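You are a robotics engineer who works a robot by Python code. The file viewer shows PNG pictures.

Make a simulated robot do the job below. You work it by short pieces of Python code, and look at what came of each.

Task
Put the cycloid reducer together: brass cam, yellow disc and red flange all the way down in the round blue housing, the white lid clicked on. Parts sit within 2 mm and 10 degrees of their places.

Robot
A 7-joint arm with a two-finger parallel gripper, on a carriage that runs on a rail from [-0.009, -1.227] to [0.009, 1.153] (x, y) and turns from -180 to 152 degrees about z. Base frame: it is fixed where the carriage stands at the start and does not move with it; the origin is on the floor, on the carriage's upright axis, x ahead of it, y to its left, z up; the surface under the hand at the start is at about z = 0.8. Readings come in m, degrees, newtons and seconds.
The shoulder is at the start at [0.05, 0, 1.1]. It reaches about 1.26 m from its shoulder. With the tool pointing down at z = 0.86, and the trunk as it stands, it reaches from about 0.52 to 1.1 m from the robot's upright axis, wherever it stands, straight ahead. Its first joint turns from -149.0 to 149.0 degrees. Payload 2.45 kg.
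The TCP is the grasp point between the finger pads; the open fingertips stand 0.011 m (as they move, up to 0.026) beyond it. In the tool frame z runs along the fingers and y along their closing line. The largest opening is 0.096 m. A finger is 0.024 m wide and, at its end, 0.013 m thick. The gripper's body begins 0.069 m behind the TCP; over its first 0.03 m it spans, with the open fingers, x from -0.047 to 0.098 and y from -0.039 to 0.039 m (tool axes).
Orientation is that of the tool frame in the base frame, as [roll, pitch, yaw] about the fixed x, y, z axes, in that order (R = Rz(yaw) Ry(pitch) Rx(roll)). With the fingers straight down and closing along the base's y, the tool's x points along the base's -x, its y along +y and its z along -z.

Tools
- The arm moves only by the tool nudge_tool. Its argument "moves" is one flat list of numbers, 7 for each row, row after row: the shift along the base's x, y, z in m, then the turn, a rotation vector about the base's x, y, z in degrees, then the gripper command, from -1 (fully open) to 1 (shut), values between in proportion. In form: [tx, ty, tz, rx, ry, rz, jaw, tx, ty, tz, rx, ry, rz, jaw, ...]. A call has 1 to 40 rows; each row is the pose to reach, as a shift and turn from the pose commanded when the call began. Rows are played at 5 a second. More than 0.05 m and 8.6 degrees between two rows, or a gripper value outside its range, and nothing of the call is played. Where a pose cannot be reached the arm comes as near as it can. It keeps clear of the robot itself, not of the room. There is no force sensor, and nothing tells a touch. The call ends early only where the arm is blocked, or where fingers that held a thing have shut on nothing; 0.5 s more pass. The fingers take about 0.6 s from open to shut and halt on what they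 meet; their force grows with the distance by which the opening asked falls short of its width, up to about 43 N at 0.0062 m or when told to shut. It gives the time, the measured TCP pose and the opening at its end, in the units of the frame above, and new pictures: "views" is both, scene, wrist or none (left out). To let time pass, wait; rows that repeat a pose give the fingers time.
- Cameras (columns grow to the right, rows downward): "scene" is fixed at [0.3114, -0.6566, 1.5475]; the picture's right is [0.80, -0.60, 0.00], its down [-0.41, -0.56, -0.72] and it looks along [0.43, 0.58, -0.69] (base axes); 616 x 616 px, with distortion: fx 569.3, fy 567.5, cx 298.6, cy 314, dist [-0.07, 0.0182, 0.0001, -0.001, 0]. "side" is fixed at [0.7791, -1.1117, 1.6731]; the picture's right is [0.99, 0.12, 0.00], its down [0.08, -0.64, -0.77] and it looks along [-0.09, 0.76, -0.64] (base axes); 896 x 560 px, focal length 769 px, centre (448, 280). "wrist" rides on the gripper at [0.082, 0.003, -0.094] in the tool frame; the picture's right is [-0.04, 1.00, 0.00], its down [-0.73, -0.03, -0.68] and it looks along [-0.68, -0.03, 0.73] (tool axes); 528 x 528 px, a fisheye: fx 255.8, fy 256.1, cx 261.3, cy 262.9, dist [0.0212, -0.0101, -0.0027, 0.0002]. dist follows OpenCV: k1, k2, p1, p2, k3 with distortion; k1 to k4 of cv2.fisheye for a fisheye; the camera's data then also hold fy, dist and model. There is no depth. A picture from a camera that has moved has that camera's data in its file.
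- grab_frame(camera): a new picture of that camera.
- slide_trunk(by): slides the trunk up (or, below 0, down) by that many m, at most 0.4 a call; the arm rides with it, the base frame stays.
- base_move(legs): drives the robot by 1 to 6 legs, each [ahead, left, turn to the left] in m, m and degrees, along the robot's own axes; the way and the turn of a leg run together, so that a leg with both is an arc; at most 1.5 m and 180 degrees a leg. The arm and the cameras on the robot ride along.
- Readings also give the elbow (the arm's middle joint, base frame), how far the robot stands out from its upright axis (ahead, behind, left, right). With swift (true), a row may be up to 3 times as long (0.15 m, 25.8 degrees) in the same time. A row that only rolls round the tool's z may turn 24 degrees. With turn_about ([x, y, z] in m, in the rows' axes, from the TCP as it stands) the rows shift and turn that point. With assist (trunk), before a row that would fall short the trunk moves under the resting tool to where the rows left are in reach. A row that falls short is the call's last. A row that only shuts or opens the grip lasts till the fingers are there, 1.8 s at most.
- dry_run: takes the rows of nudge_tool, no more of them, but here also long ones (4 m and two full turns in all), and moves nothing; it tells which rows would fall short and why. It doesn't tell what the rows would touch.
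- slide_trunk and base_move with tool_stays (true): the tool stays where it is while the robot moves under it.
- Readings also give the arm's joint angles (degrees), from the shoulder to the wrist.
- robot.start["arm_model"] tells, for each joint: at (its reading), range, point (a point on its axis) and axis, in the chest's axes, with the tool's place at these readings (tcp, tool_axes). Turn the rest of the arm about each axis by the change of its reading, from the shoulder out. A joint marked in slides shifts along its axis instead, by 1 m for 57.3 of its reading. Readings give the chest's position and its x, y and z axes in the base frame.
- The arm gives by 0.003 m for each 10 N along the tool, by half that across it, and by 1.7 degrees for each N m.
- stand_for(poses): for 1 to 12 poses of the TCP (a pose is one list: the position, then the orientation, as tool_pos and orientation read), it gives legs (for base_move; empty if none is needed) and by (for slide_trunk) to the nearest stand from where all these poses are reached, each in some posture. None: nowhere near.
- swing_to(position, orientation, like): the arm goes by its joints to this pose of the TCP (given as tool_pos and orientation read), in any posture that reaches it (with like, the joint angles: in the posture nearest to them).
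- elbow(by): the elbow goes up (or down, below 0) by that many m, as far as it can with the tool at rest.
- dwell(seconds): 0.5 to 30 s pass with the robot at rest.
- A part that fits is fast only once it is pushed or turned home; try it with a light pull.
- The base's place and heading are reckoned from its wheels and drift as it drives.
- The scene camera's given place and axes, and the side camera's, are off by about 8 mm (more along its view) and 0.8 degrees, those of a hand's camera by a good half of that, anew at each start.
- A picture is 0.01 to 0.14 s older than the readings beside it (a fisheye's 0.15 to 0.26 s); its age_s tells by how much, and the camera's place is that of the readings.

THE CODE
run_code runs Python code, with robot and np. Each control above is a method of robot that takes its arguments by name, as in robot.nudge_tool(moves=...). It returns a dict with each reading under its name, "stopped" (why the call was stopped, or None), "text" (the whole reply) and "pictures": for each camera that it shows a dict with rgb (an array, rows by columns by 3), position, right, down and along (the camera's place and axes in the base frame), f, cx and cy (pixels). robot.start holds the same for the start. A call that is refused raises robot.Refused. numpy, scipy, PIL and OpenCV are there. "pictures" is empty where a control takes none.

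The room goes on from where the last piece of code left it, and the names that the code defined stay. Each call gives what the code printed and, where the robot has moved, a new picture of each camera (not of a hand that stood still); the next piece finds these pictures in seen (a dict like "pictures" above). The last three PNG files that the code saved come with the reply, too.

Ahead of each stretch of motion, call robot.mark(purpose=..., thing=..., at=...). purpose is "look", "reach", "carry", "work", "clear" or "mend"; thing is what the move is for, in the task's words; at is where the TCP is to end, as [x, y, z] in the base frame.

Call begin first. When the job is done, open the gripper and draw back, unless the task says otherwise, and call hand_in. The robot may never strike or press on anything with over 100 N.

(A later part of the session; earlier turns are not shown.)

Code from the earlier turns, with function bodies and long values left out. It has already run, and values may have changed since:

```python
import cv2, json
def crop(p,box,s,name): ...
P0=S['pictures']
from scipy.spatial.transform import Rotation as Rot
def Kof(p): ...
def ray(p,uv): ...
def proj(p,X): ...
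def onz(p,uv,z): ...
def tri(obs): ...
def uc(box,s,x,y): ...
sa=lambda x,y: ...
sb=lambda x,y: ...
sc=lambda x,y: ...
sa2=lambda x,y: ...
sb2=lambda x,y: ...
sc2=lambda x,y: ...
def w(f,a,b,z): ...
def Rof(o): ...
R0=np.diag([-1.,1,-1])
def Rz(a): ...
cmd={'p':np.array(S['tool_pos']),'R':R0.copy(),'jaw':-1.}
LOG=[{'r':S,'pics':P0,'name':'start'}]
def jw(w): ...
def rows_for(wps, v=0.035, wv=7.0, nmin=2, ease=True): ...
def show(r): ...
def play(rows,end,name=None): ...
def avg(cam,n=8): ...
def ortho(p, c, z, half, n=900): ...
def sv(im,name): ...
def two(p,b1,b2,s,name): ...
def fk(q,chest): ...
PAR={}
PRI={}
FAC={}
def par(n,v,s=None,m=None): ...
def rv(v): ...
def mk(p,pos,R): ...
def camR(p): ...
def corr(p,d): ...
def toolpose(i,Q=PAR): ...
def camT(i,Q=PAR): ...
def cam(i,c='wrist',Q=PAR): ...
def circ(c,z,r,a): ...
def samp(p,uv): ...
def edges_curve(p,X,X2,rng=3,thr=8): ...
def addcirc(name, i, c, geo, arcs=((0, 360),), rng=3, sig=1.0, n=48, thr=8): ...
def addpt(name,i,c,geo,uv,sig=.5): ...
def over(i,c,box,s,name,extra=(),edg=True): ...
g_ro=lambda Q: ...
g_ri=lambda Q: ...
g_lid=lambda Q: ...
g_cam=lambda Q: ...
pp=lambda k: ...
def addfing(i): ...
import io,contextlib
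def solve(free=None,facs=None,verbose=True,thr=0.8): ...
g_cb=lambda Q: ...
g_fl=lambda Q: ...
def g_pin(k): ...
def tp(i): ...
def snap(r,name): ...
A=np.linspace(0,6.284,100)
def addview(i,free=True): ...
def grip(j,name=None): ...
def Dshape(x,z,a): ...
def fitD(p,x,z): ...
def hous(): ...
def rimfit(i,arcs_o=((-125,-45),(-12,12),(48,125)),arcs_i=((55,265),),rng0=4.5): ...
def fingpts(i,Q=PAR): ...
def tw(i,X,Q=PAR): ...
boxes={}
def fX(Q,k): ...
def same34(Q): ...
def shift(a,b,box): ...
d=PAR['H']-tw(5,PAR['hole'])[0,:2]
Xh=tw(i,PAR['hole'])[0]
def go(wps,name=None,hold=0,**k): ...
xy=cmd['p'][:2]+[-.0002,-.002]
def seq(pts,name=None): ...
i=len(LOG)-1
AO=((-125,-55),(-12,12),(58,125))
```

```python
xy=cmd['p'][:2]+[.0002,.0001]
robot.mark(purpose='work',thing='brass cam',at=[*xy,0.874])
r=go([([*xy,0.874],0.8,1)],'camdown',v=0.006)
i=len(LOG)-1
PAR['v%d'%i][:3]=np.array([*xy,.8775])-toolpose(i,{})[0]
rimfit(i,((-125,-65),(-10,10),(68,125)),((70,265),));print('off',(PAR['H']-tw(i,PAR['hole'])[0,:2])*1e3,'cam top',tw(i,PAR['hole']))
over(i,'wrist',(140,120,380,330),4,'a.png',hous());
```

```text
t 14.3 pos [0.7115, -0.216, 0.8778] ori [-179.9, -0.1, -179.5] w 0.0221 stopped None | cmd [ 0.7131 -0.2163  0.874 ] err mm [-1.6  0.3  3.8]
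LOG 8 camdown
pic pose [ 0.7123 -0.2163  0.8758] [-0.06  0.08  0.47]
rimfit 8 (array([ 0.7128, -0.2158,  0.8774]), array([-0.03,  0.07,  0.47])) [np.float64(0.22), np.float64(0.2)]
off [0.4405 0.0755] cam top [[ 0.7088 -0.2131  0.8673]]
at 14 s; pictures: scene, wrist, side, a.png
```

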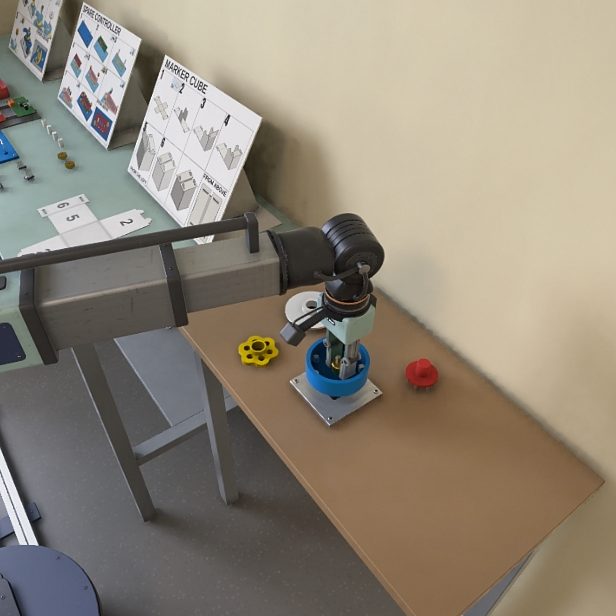

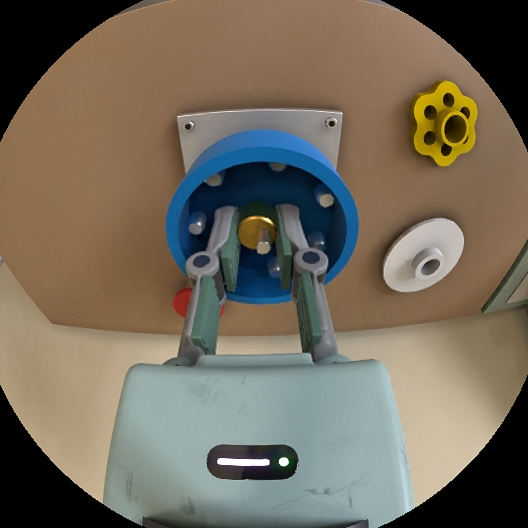

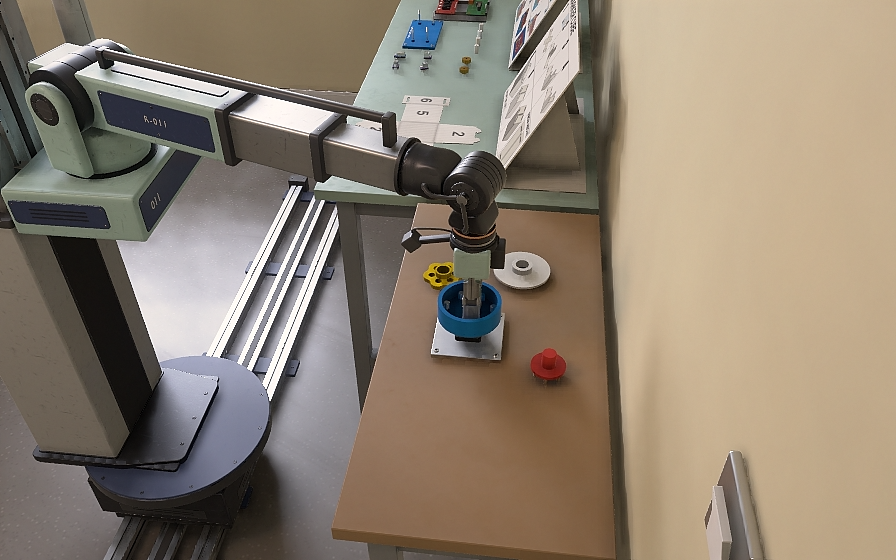

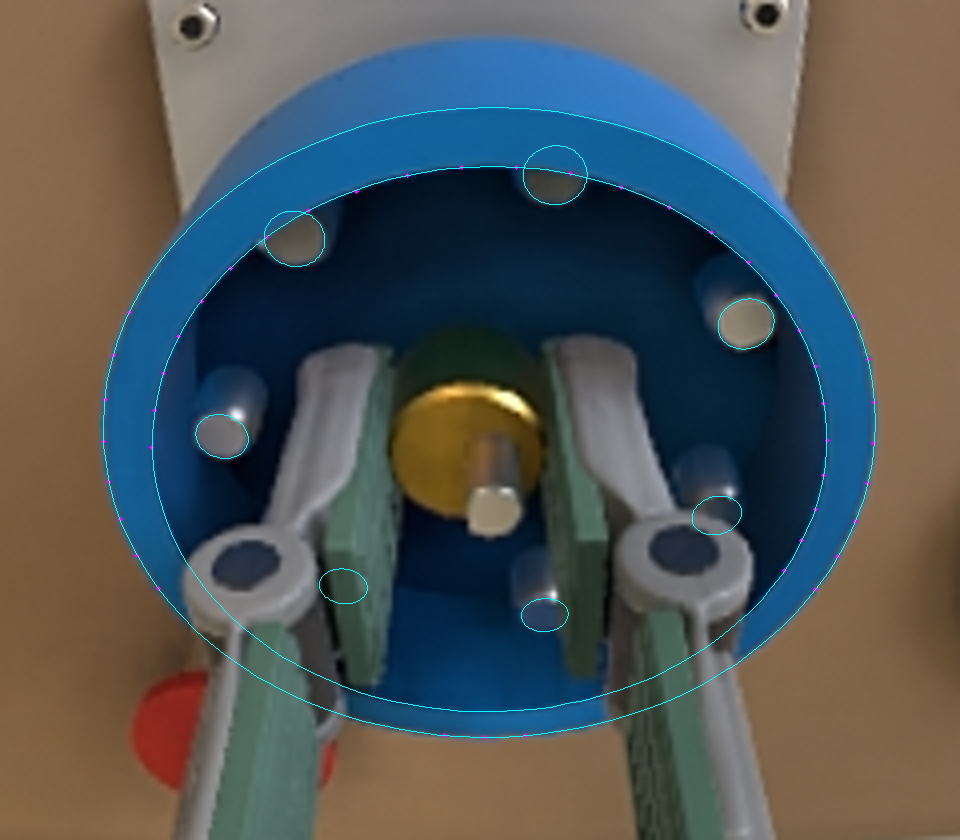

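```python
PRI['v5']=(PRI['v5'][0],np.array([.0015]*3+[.003]*3))
for i in(6,8): PRI['v%d'%i]=(np.r_[PRI['v%d'%i][0][:2],PAR['v%d'%i][2],0,0,0],np.array([.0007,.0007,.003]+[.002]*3))
del FAC['hole_scene5'],FAC['kn_scene5'],FAC['roll_side5']
for i in(7,8): FAC['holeon%d'%i]=lambda Q,i=i:(Q['H']-tw(i,Q['hole'],Q)[0,:2])/.0003
addpt('p_shaft',8,'wrist',pp('shaft'),uc((140,120),4,494,511))
for i in(7,8): addcirc('lid',i,'wrist',g_lid,((-30,155),),rng=3)
pd=PAR['p_disc'];print(pd)
sv(np.hstack([ortho(cam(0),pd,pd[2]-.010,.045,700),ortho(cam(7),pd,pd[2]-.010,.045,700)]),'a.png')
crop(cam(8),(400,72,490,172),9,'b.png')
```

```text
[ 0.6515 -0.0693  0.8139]
at 14 s; pictures: a.png, b.png
```

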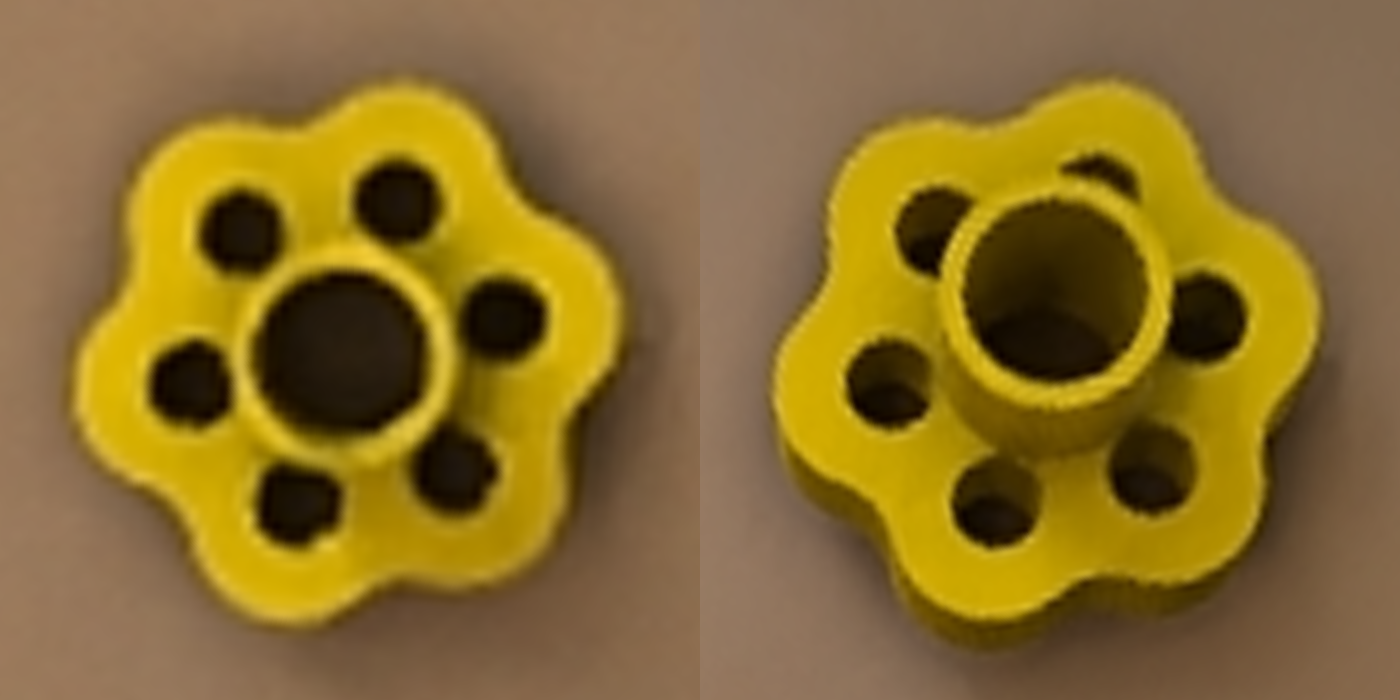

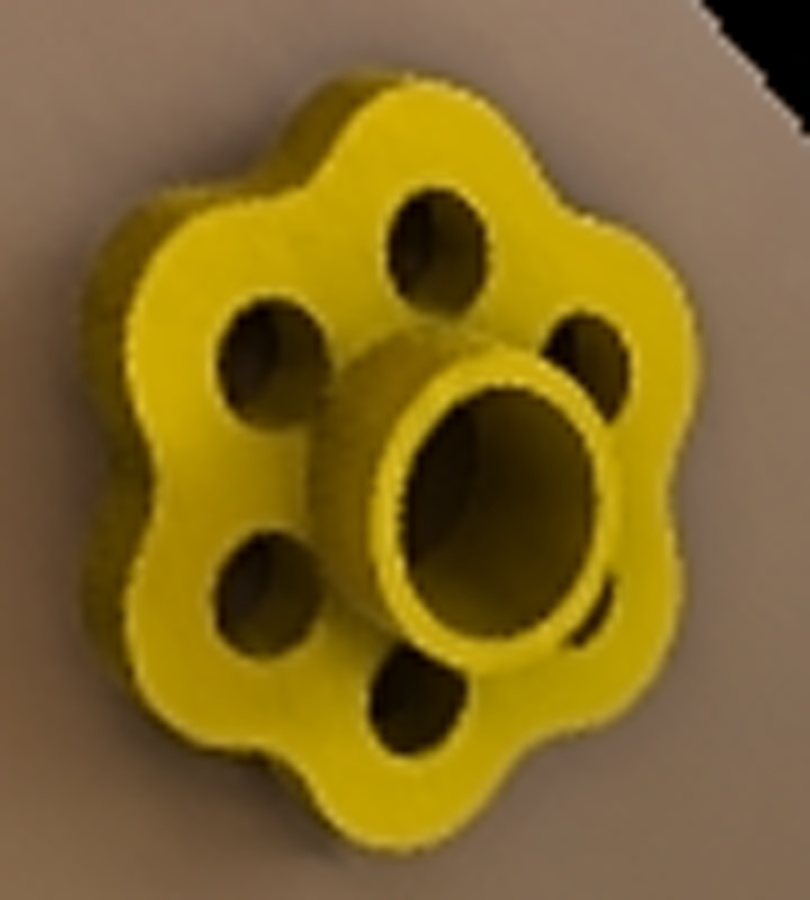

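```python
par('D',[pd[0],pd[1],pd[2]-.009,np.radians(11)],[.05,.05,.05,1])   # x,y,z of plate top, lobe phase
par('dg',[.0328,.0029,-.0005,.0001,.0205,.0056,.0116,.010,.0146],.01) # r0,a1,a2,a3,holeR,holer,bore,hub height,hub r
def drad(Q,a): g=Q['dg'];return g[0]+g[1]*np.cos(6*a)+g[2]*np.cos(12*a)+g[3]*np.cos(18*a)
def dout(D,a,Q=PAR,dz=0): r=drad(Q,a-D[3]);return np.c_[D[0]+r*np.cos(a),D[1]+r*np.sin(a),np.full(len(a),D[2]+dz)]
def g_dh(get,k):
    def f(Q):
        D=get(Q);a=D[3]+k*np.pi/3;g=Q['dg'];return D[0]+g[4]*np.cos(a),D[1]+g[4]*np.sin(a),D[2],g[5]
    return f
def g_db(get): return lambda Q:(*get(Q)[:2],get(Q)[2]+Q['dg'][7],Q['dg'][6])
def adddisc(name,i,get,arcs=((0,360),),holes=(),bore=((0,360),),rng=2,c='wrist',sig=.8):
    a=np.radians(np.concatenate([np.arange(u,v,6) for u,v in arcs]));p=cam(i,c);D=get(PAR)
    uv,ok=edges_curve(p,dout(D,a),dout(D,a+.005),rng);d=ray(p,uv)@camR(p).T
    def f(Q):
        p=cam(i,c,Q);D=get(Q);V=d@p['R'];t=(D[2]-p['position'][2])/V[:,2];e=(p['position']+V*t[:,None])[:,:2]-D[:2]
        return (np.hypot(*e.T)-drad(Q,np.arctan2(e[:,1],e[:,0])-D[3]))/t*p['f']*.85/sig
    ks=['%so_%s%d'%(name,c,i)];FAC[ks[0]]=f
    for k in holes: addcirc('%sh%d'%(name,k),i,c,g_dh(get,k),rng=rng,n=12,sig=sig);ks.append('%sh%d_%s%d'%(name,k,c,i))
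    if bore: addcirc(name+'b',i,c,g_db(get),bore,rng=min(rng,1.8),n=24,sig=sig);ks.append('%sb_%s%d'%(name,c,i))
    return [k for k in ks if k in FAC]
def ddraw(D):
    get=lambda Q:D
    o=[dout(D,np.linspace(0,6.284,200))]
    for g in [g_dh(get,k) for k in range(6)]+[g_db(get)]:
        x,y,z,r=g(PAR);o.append(circ((x,y),z,r,A))
    o.append(circ(D,D[2]+PAR['dg'][7],PAR['dg'][8],A));return o
gD=lambda Q:Q['D']
for rng in(3,1.5):
    ks=adddisc('d',0,gD,holes=(0,1,2,5),rng=min(rng,2))
    for i in(7,8): ks+=adddisc('d',i,gD,holes=(3,4,5),rng=rng)
    ks+=adddisc('d',1,gD,((-140,70),),holes=(0,4,5),bore=None,rng=rng)
    solve(['D','dg'],ks,rng<2)
import time;t0=time.time()
solve(verbose=['wrist','H','rim','tab','floor','hole','p_shaft','D','dg','lid','v7','v8','pin']);print(time.time()-t0,np.degrees(PAR['D'][3]))
over(8,'wrist',(400,72,490,172),9,'b.png',ddraw(PAR['D'])+[dout(PAR['D'],A,dz=-.008)]);
```

```text
big res {'db_wrist7': 0.84, 'db_wrist8': 0.81}
D [651.11 -69.62 803.99 206.72] +- [0.06 0.14 0.21 3.78]
dg [32.97  2.93 -0.4   0.01 20.44  5.78 11.23 10.09 14.6 ] +- [ 0.07  0.1   0.1   0.1   0.11  0.07  0.11  0.24 10.  ]
big res {}
wrist [  0.98   1.88  -5.44   2.06 -11.    -4.75] +- [0.23 0.55 0.87 1.91 1.72 1.07]
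H [ 708.98 -213.25] +- [0.49 0.28]
rim [874.75  49.81  43.32] +- [0.96 0.14 0.12]
lid [787.71 -43.71 806.83  50.16] +- [0.75 0.6  1.18 0.24]
p_shaft [ 708.89 -212.76  878.45] +- [0.56 0.33 1.06]
tab [797.29] +- [1.28]
floor [849.12] +- [1.26]
pin [  860.26    37.7  -1580.34] +- [1.05 0.17 3.42]
hole [ 3.79  2.81 10.28] +- [0.46 0.11 0.93]
v7 [-0.13 -0.29 -0.18 -0.46  0.12 -0.09] +- [0.28 0.27 0.35 1.21 1.37 1.22]
v8 [ 1.33  0.64 -0.06  0.8  -0.08  0.25] +- [0.29 0.27 0.39 1.27 1.46 1.3 ]
D [650.73 -69.98 804.47 207.57] +- [0.65 0.49 1.1  4.21]
dg [32.96  2.93 -0.4   0.01 20.43  5.77 11.23 10.09 14.6 ] +- [ 0.11  0.1   0.1   0.1   0.12  0.08  0.11  0.24 10.  ]
big res {'p_c1_scene0': 0.84, 'pin2_wrist1': 0.96, 'hole_scene4': 1.01}
5.904605388641357 11.892776746109641
at 14 s; pictures: b.png
```

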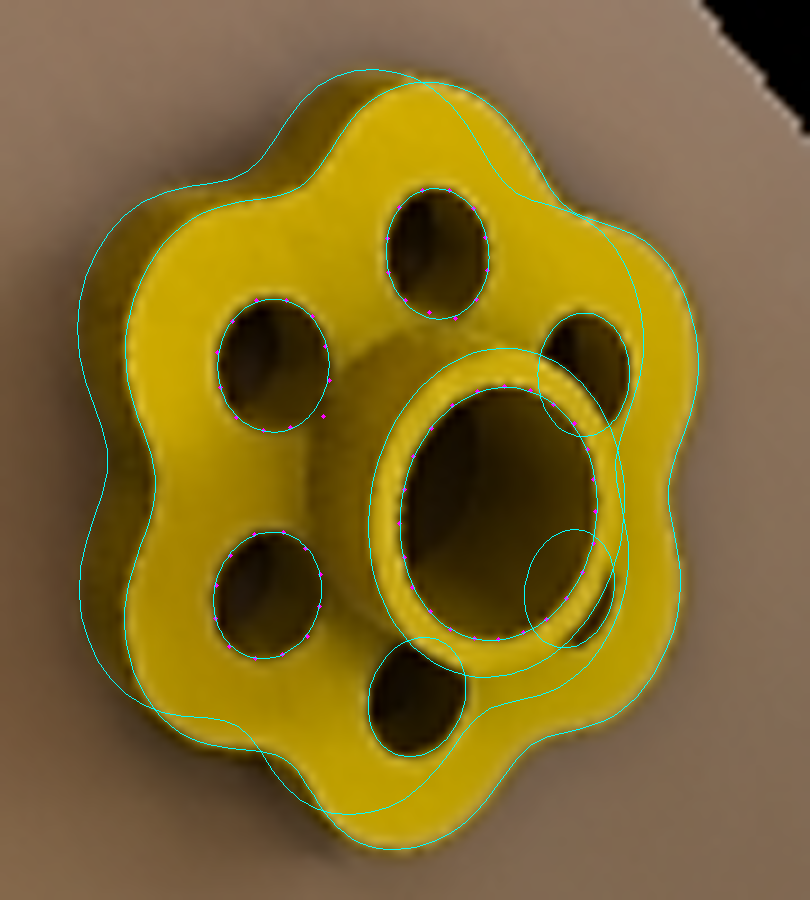

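```python
xy=cmd['p'][:2].copy()
robot.mark(purpose='clear',thing='brass cam',at=[*xy,0.8775])
r=seq([([*xy,0.8765],0.8,jw(0.029)),([*xy,0.8772],0.8,jw(0.029))])
if r['grip_width']>0.026:
    robot.mark(purpose='reach',thing='yellow disc',at=[0.6507,-0.0704,0.856])
    r=go([([*xy,0.915],0.8,jw(0.029)),([0.705,-0.195,0.928],2,jw(0.032)),([0.662,-0.10,0.905],10,jw(0.044)),([0.6507,-0.0704,0.872],12.4,jw(0.044)),([0.6507,-0.0704,0.856],12.4,jw(0.044))],'overdisc',v=0.028)
    i=len(LOG)-1
    over(i,'wrist',(180,120,340,280),6,'a.png',ddraw(PAR['D']));
    crop(LOG[i]['pics']['side'],(425,265,515,355),10,'b.png')
```

```text
t 15.4 pos [0.7119, -0.2161, 0.8775] ori [180.0, 0.0, -179.1] w 0.0284 stopped None | cmd [ 0.7131 -0.2163  0.8772] err mm [-1.2  0.2  0.3]
t 18.0 pos [0.6503, -0.068, 0.8558] ori [-179.8, 0.1, -167.9] w 0.0435 stopped None | cmd [ 0.6507 -0.0704  0.856 ] err mm [-0.4  2.4 -0.2]
LOG 9 overdisc
pic pose [ 0.6506 -0.0699  0.8564] [-0.16 -0.05 12.09]
at 18 s; pictures: scene, wrist, side, a.png, b.png
```

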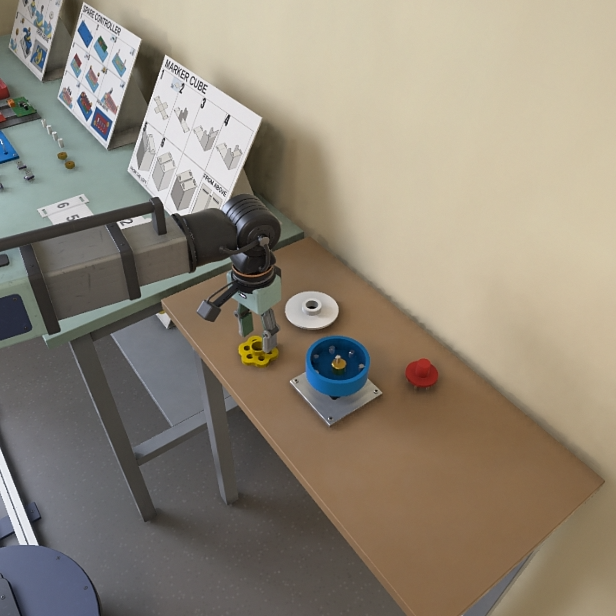

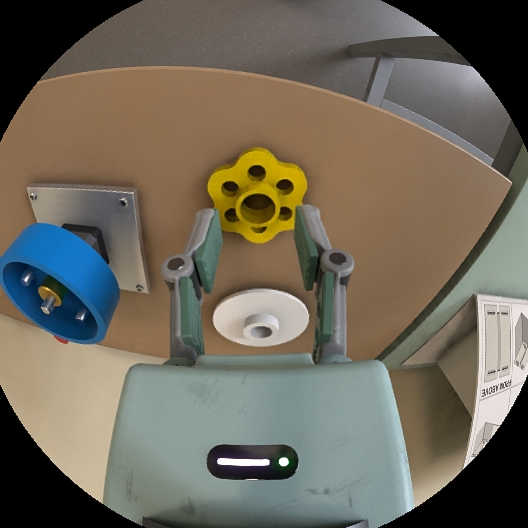

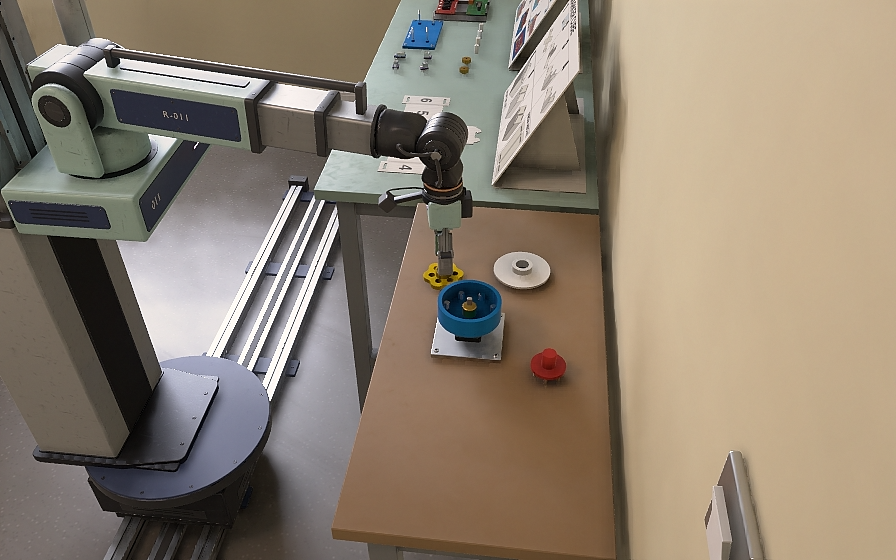

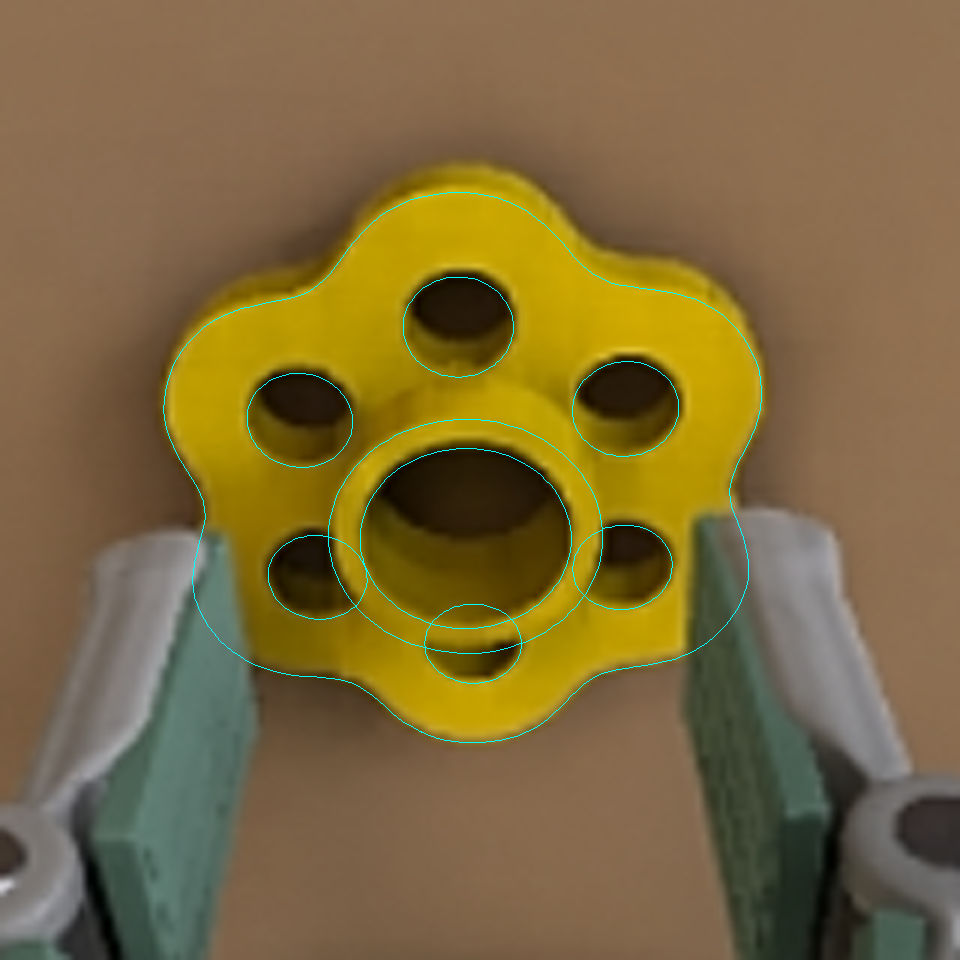

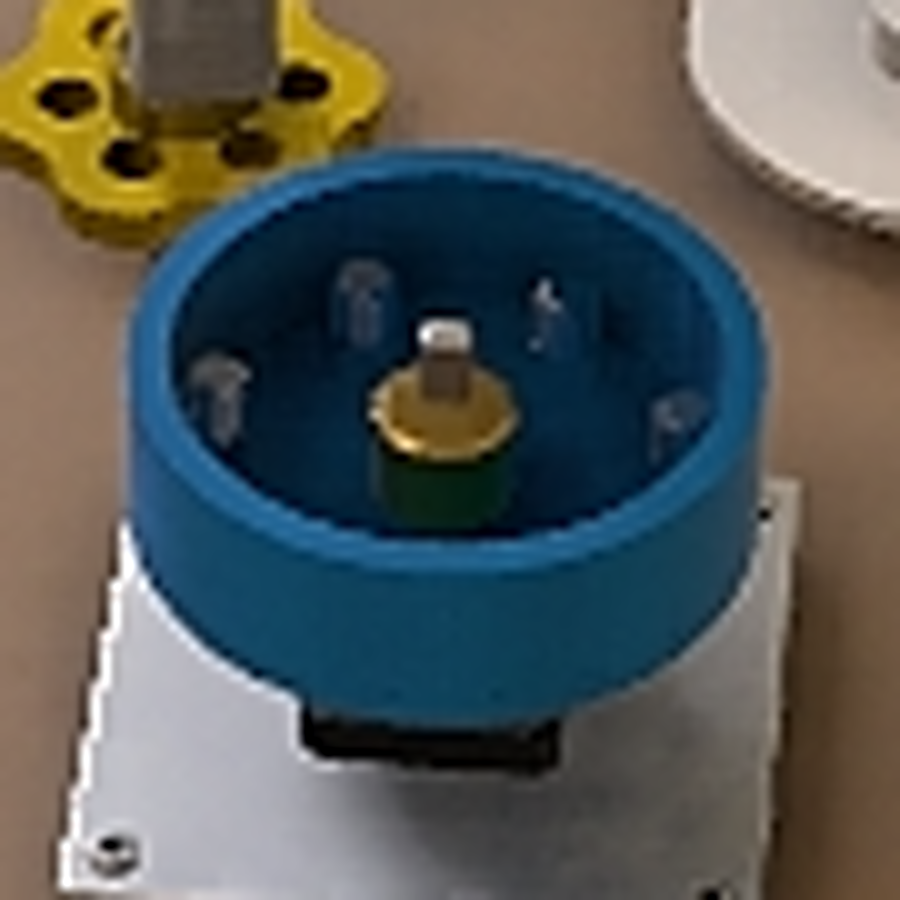

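```python
PRI['v9']=(PRI['v9'][0],np.array([.001]*3+[.0025]*3))
ks=adddisc('d',9,gD,((95,265),(-35,35)),holes=(2,3,4),rng=2.5);solve(['v9'],ks,False)
addcirc('ro',9,'wrist',g_ro,((-120,0),),rng=2.5);addcirc('ri',9,'wrist',g_ri,((30,200),),rng=2.5)
addcirc('lid',9,'wrist',g_lid,((-70,70),),rng=2)
solve(verbose=['wrist','H','rim','tab','floor','D','dg','lid','v9','f2','f5'])
D=PAR['D'];tgt=np.array([D[0],D[1]-.0004,D[2]+.0275]);print(tgt)
robot.mark(purpose='reach',thing='yellow disc',at=list(tgt))
r=go([(tgt,12.4,jw(0.040))],'atdisc',v=0.012)
r=grip(1,'discgrip')
over(10,'wrist',(170,135,350,295),5,'a.png',ddraw(PAR['D']));over(11,'wrist',(170,135,350,295),5,'b.png',ddraw(PAR['D']));
```

```text
big res {}
wrist [  0.94   1.96  -5.49   1.52 -11.28  -4.59] +- [0.22 0.54 0.86 1.77 1.63 1.04]
f2 [23.67 25.26  0.89] +- [0.16 0.71 0.11]
H [ 708.92 -213.25] +- [0.48 0.26]
rim [874.7   49.85  43.35] +- [0.95 0.13 0.11]
lid [787.55 -43.64 806.85  50.16] +- [0.71 0.54 1.12 0.23]
tab [797.2] +- [1.28]
floor [849.12] +- [1.25]
f5 [11.43 26.49  0.77] +- [0.16 0.72 0.15]
D [650.57 -69.98 804.63 206.83] +- [0.61 0.44 1.05 3.56]
dg [32.97  2.94 -0.4   0.01 20.45  5.8  11.28 10.06 14.6 ] +- [ 0.1   0.08  0.08  0.08  0.1   0.06  0.08  0.2  10.  ]
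v9 [ 0.41  1.02 -1.12 -1.03  0.17  1.09] +- [0.46 0.43 0.47 1.73 1.91 1.71]
big res {'p_c1_scene0': 0.86, 'pin2_wrist1': 0.97, 'hole_scene4': 1.01}
[ 0.6506 -0.0704  0.8321]
t 18.9 pos [0.6503, -0.0682, 0.8333] ori [-179.9, 0.0, -167.9] w 0.0398 stopped None | cmd [ 0.6506 -0.0704  0.8321] err mm [-0.3  2.2  1.2]
LOG 10 atdisc
pic pose [ 0.6505 -0.0694  0.833 ] [-0.1  -0.04 12.14]
t 19.4 pos [0.6491, -0.0692, 0.8339] ori [179.9, 0.0, -167.8] w 0.0286 stopped None | cmd [ 0.6506 -0.0704  0.8321] err mm [-1.5  1.2  1.8]
LOG 11 discgrip
pic pose [ 0.6501 -0.0701  0.8331] [-0.02  0.12 12.09]
at 19 s; pictures: scene, wrist, side, a.png, b.png
```

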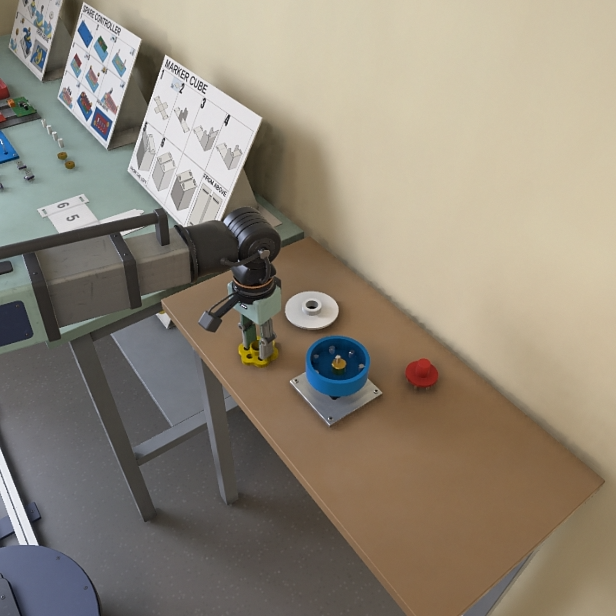

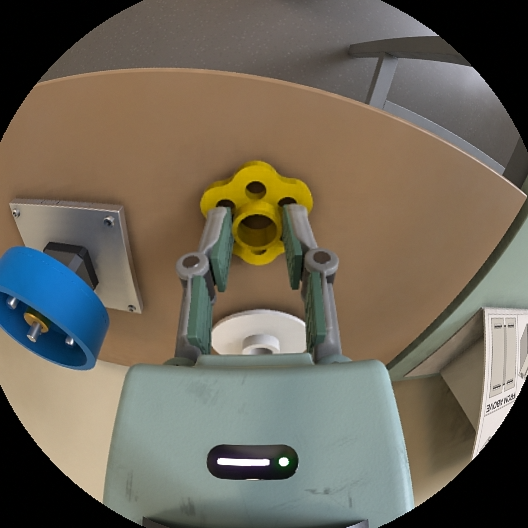

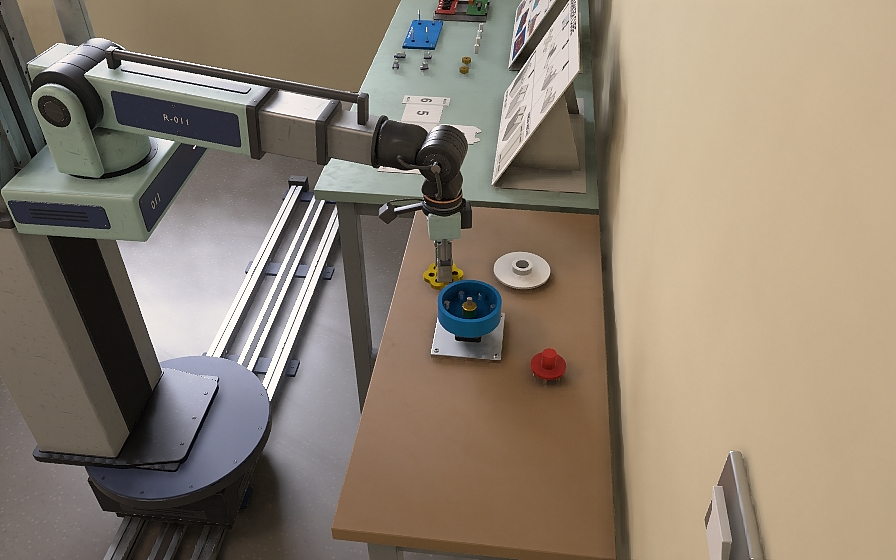

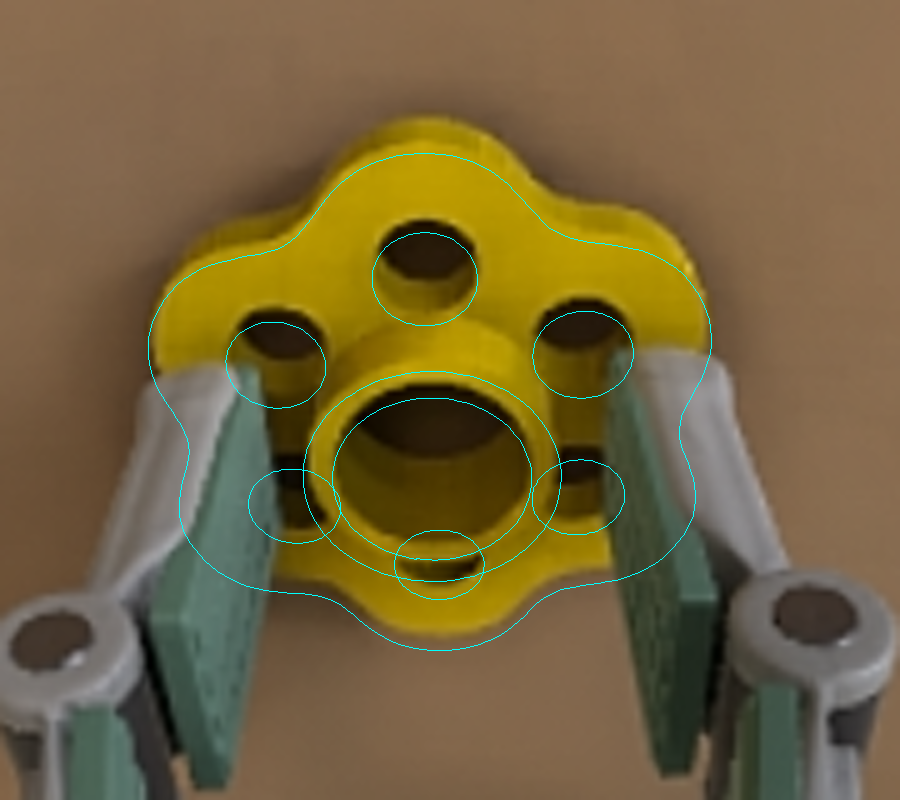

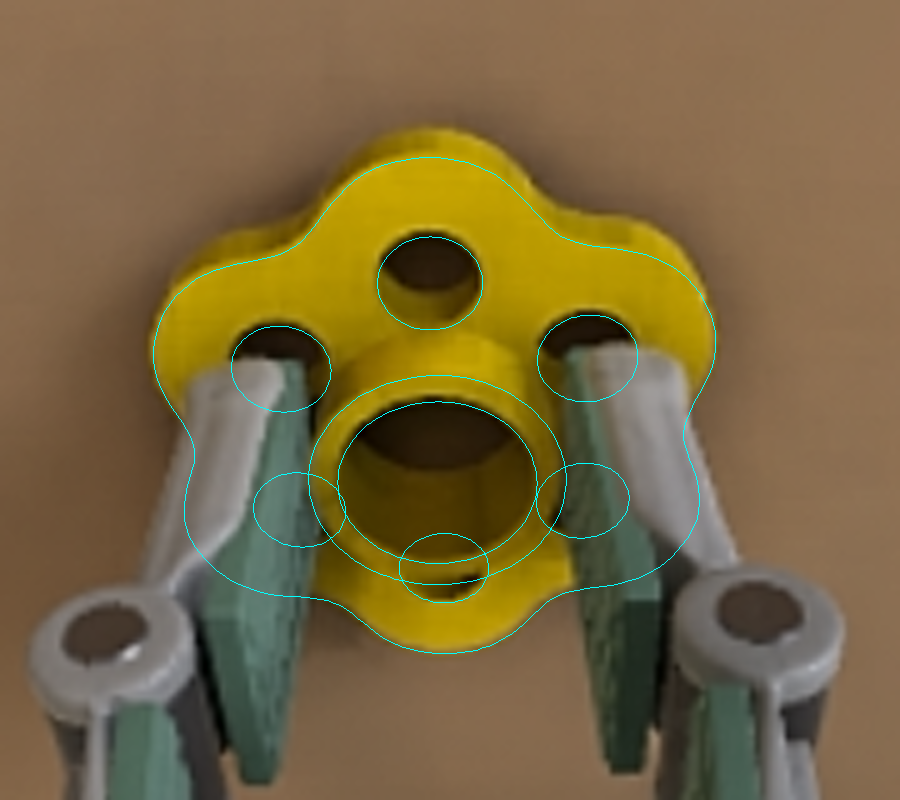

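```python
def helddisc(i,D0,rng=2.5):
    n='D%d'%i;par(n,D0,[.01,.01,.01,.1]);g=lambda Q:Q[n]
    for rg in(rng,1.5):
        ks=adddisc('dd',i,g,((118,245),(-25,25)),holes=(3,),bore=((110,250),),rng=rg)
        with contextlib.redirect_stdout(io.StringIO()): solve([n],ks,False)
    print('res',[np.std(FAC[k](PAR)).round(2) for k in ks])
    for k in ks: del FAC[k]
    D=PAR.pop(n);del PRI[n];t,R=toolpose(i)
    print('disc',D[:3],np.degrees(D[3]),'in tool',R.T@(D[:3]-t)*1e3,np.degrees(D[3])-tp(i)[1][2]);return D,R.T@(D[:3]-t),np.degrees(D[3])-tp(i)[1][2]
D11,dT,dph=helddisc(11,PAR['D'])
th=PAR['pin'][2];CC=PAR['H']+.003*np.array([np.cos(th),np.sin(th)]);yaw=np.degrees(th)+90-dph+0.3
xy=CC-(R0@dT)[:2]+[.0003,-.0005];print(CC,xy,yaw)
robot.mark(purpose='carry',thing='yellow disc',at=[*xy,0.907])
p=cmd['p']
r=go([([p[0],p[1]-.002,0.875],12,1),([0.660,-0.098,0.922],9,1),([0.685,-0.16,0.938],3,1),([xy[0]-.001,xy[1]+.003,0.932],yaw,1),([*xy,0.924],yaw,1)],v=0.026)
r=go([([*xy,0.907],yaw,1)],'dischover',v=0.008,hold=1)
i=len(LOG)-1
rimfit(i,((-125,-62),(-12,12),(65,125)),((68,265),))
Dh,dT2,dph2=helddisc(i,np.r_[tw(i,dT)[0],np.radians(dph+tp(i)[1][2])]);print('needed',(CC-Dh[:2])*1e3)
over(i,'wrist',(160,110,360,300),5,'a.png',hous()+ddraw(Dh));
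```

```text
res [np.float64(0.21), np.float64(0.18), np.float64(0.16)]
disc [ 0.6502 -0.0703  0.8043] 11.71932084461487 in tool [-0.041  -0.1755 28.727 ] -0.37067915538512963
[ 0.7089 -0.2162] [ 0.7092 -0.2166] 0.1441054232027021
t 22.1 pos [0.7089, -0.2147, 0.9232] ori [-179.9, 0.2, -179.8] w 0.0286 stopped None | cmd [ 0.7092 -0.2166  0.924 ] err mm [-0.3  1.9 -0.8]
t 23.1 pos [0.7102, -0.216, 0.9075] ori [-179.9, 0.2, -179.8] w 0.0286 stopped None | cmd [ 0.7092 -0.2166  0.907 ] err mm [1.  0.6 0.5]
LOG 12 dischover
pic pose [ 0.7098 -0.2163  0.9074] [-0.13 -0.25  0.04]
rimfit 12 (array([ 0.7097, -0.2158,  0.9087]), array([-0.12, -0.25,  0.04])) [np.float64(0.26), np.float64(0.25)]
res [np.float64(0.22), np.float64(0.2), np.float64(0.33)]
disc [ 0.7094 -0.2159  0.8806] -0.3661311111755117 in tool [ 0.3522 -0.0398 28.0023] -0.4061311111755117
needed [-0.54   -0.3194]
at 23 s; pictures: scene, wrist, side, a.png
```

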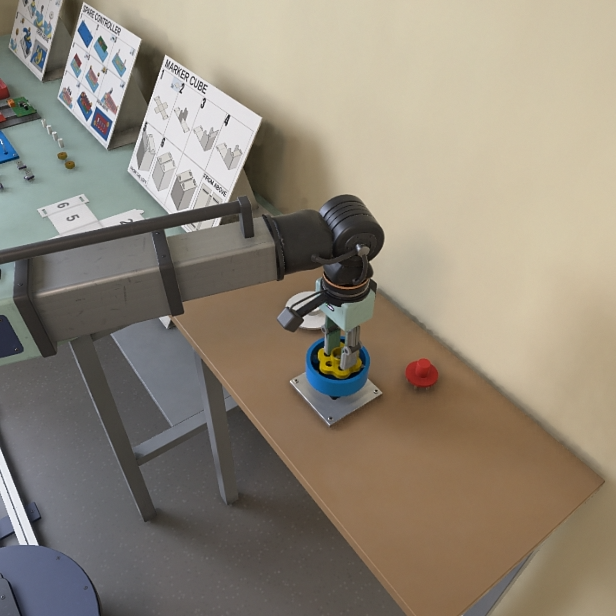

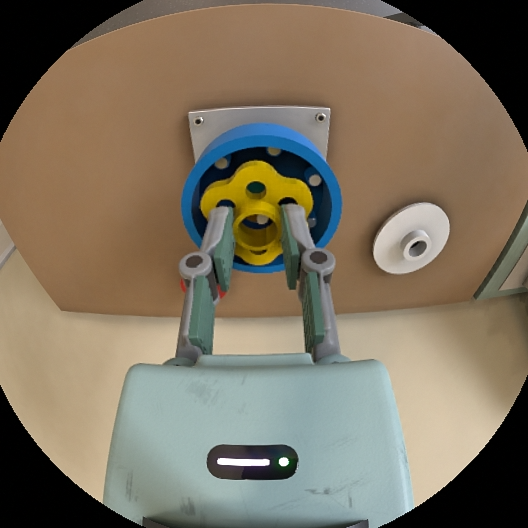

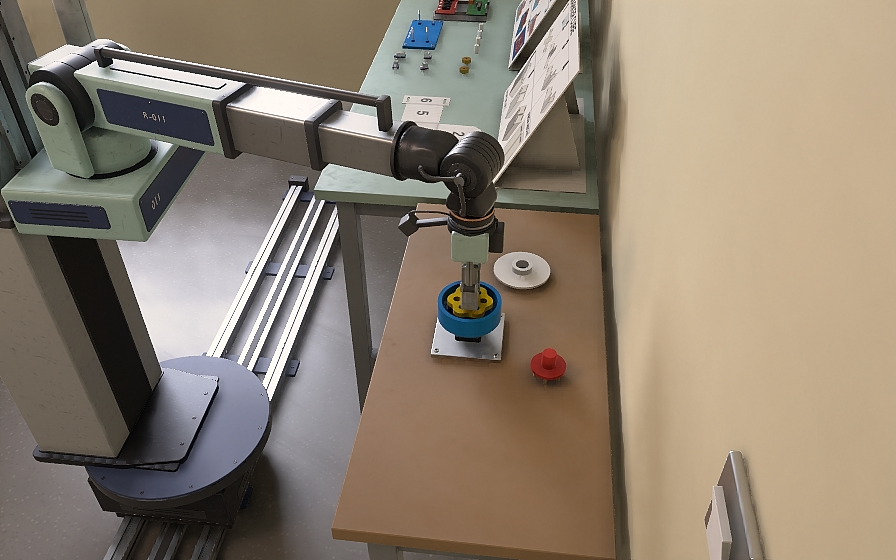

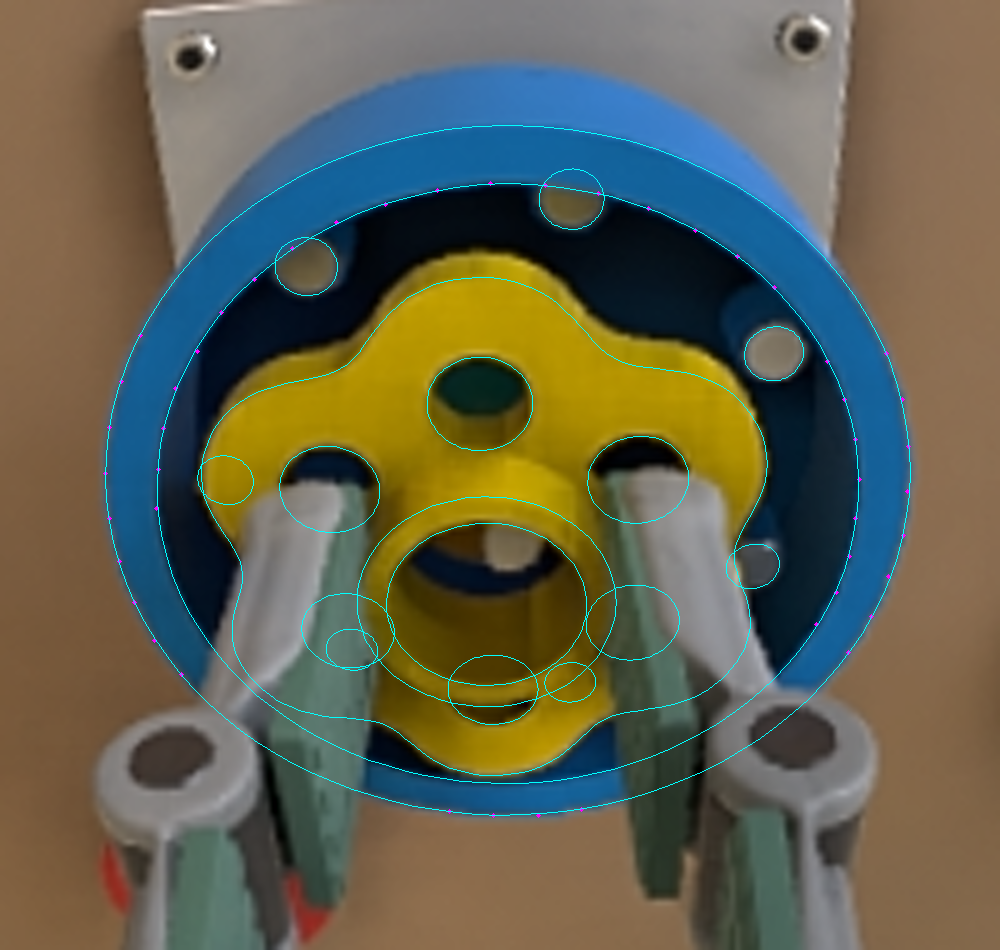

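```python
xy=cmd['p'][:2]+[-.00065,-.0003]
AO=((-125,-68),(-10,10),(70,125));AI=((72,265),)
robot.mark(purpose='carry',thing='yellow disc',at=[*xy,0.8825])
r=go([([*xy,0.905],yaw,1),([*xy,0.899],yaw,1)],'disc1',v=0.003)
def st():
    i=len(LOG)-1
    PAR['v%d'%i][2]=LOG[i]['r']['tool_pos'][2]-toolpose(i,{})[0][2]
    rimfit(i,AO,AI);return i,toolpose(i)[0][2]-cmd['p'][2]
i,e=st()
if e<0.0025:
    r=go([([*xy,0.892],yaw,1)],'disc2',v=0.003);i,e=st()
    if e<0.0025:
        r=go([([*xy,0.8825],yaw,1)],'disc3',v=0.004);i,e=st()
Dh,dT2,dph2=helddisc(i,np.r_[tw(i,dT)[0],np.radians(dph+tp(i)[1][2])]);print('needed',(CC-Dh[:2])*1e3,'bottom-floor',Dh[2]-.008-PAR['floor'])
over(i,'wrist',(150,115,370,320),4,'a.png',hous()+ddraw(Dh));
```

```text
t 24.3 pos [0.7081, -0.2169, 0.8995] ori [-179.9, 0.2, -179.8] w 0.0286 stopped None | cmd [ 0.7085 -0.2169  0.899 ] err mm [-0.4 -0.   0.5]
LOG 13 disc1
pic pose [ 0.7089 -0.2172  0.8994] [-0.13 -0.09  0.16]
rimfit 13 (array([ 0.7091, -0.2168,  0.8997]), array([-0.12, -0.12,  0.16])) [np.float64(0.27), np.float64(0.23)]
t 25.2 pos [0.7083, -0.2158, 0.8916] ori [-179.9, 0.2, -179.8] w 0.0286 stopped None | cmd [ 0.7085 -0.2169  0.892 ] err mm [-0.2  1.1 -0.4]
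LOG 14 disc2
pic pose [ 0.7084 -0.2166  0.8921] [-0.08 -0.21  0.02]
rimfit 14 (array([ 0.7081, -0.2164,  0.8925]), array([-0.06, -0.2 ,  0.02])) [np.float64(0.3), np.float64(0.3)]
t 26.0 pos [0.7082, -0.2154, 0.8873] ori [-180.0, 0.2, -179.8] w 0.0286 stopped None | cmd [ 0.7085 -0.2169  0.8825] err mm [-0.3  1.5  4.8]
LOG 15 disc3
pic pose [ 0.7084 -0.2161  0.8847] [-0.01 -0.17  0.07]
rimfit 15 (array([ 0.7083, -0.2164,  0.8853]), array([-0.03, -0.18,  0.07])) [np.float64(0.44), np.float64(0.28)]
res [np.float64(0.46), np.float64(0.27), np.float64(0.33)]
disc [ 0.7082 -0.2165  0.857 ] -0.29627946812004047 in tool [ 0.2128 -0.0905 28.2893] -0.3662794681200405
needed [0.7213 0.2965] bottom-floor [-0.0001]
at 26 s; pictures: scene, wrist, side, a.png
```

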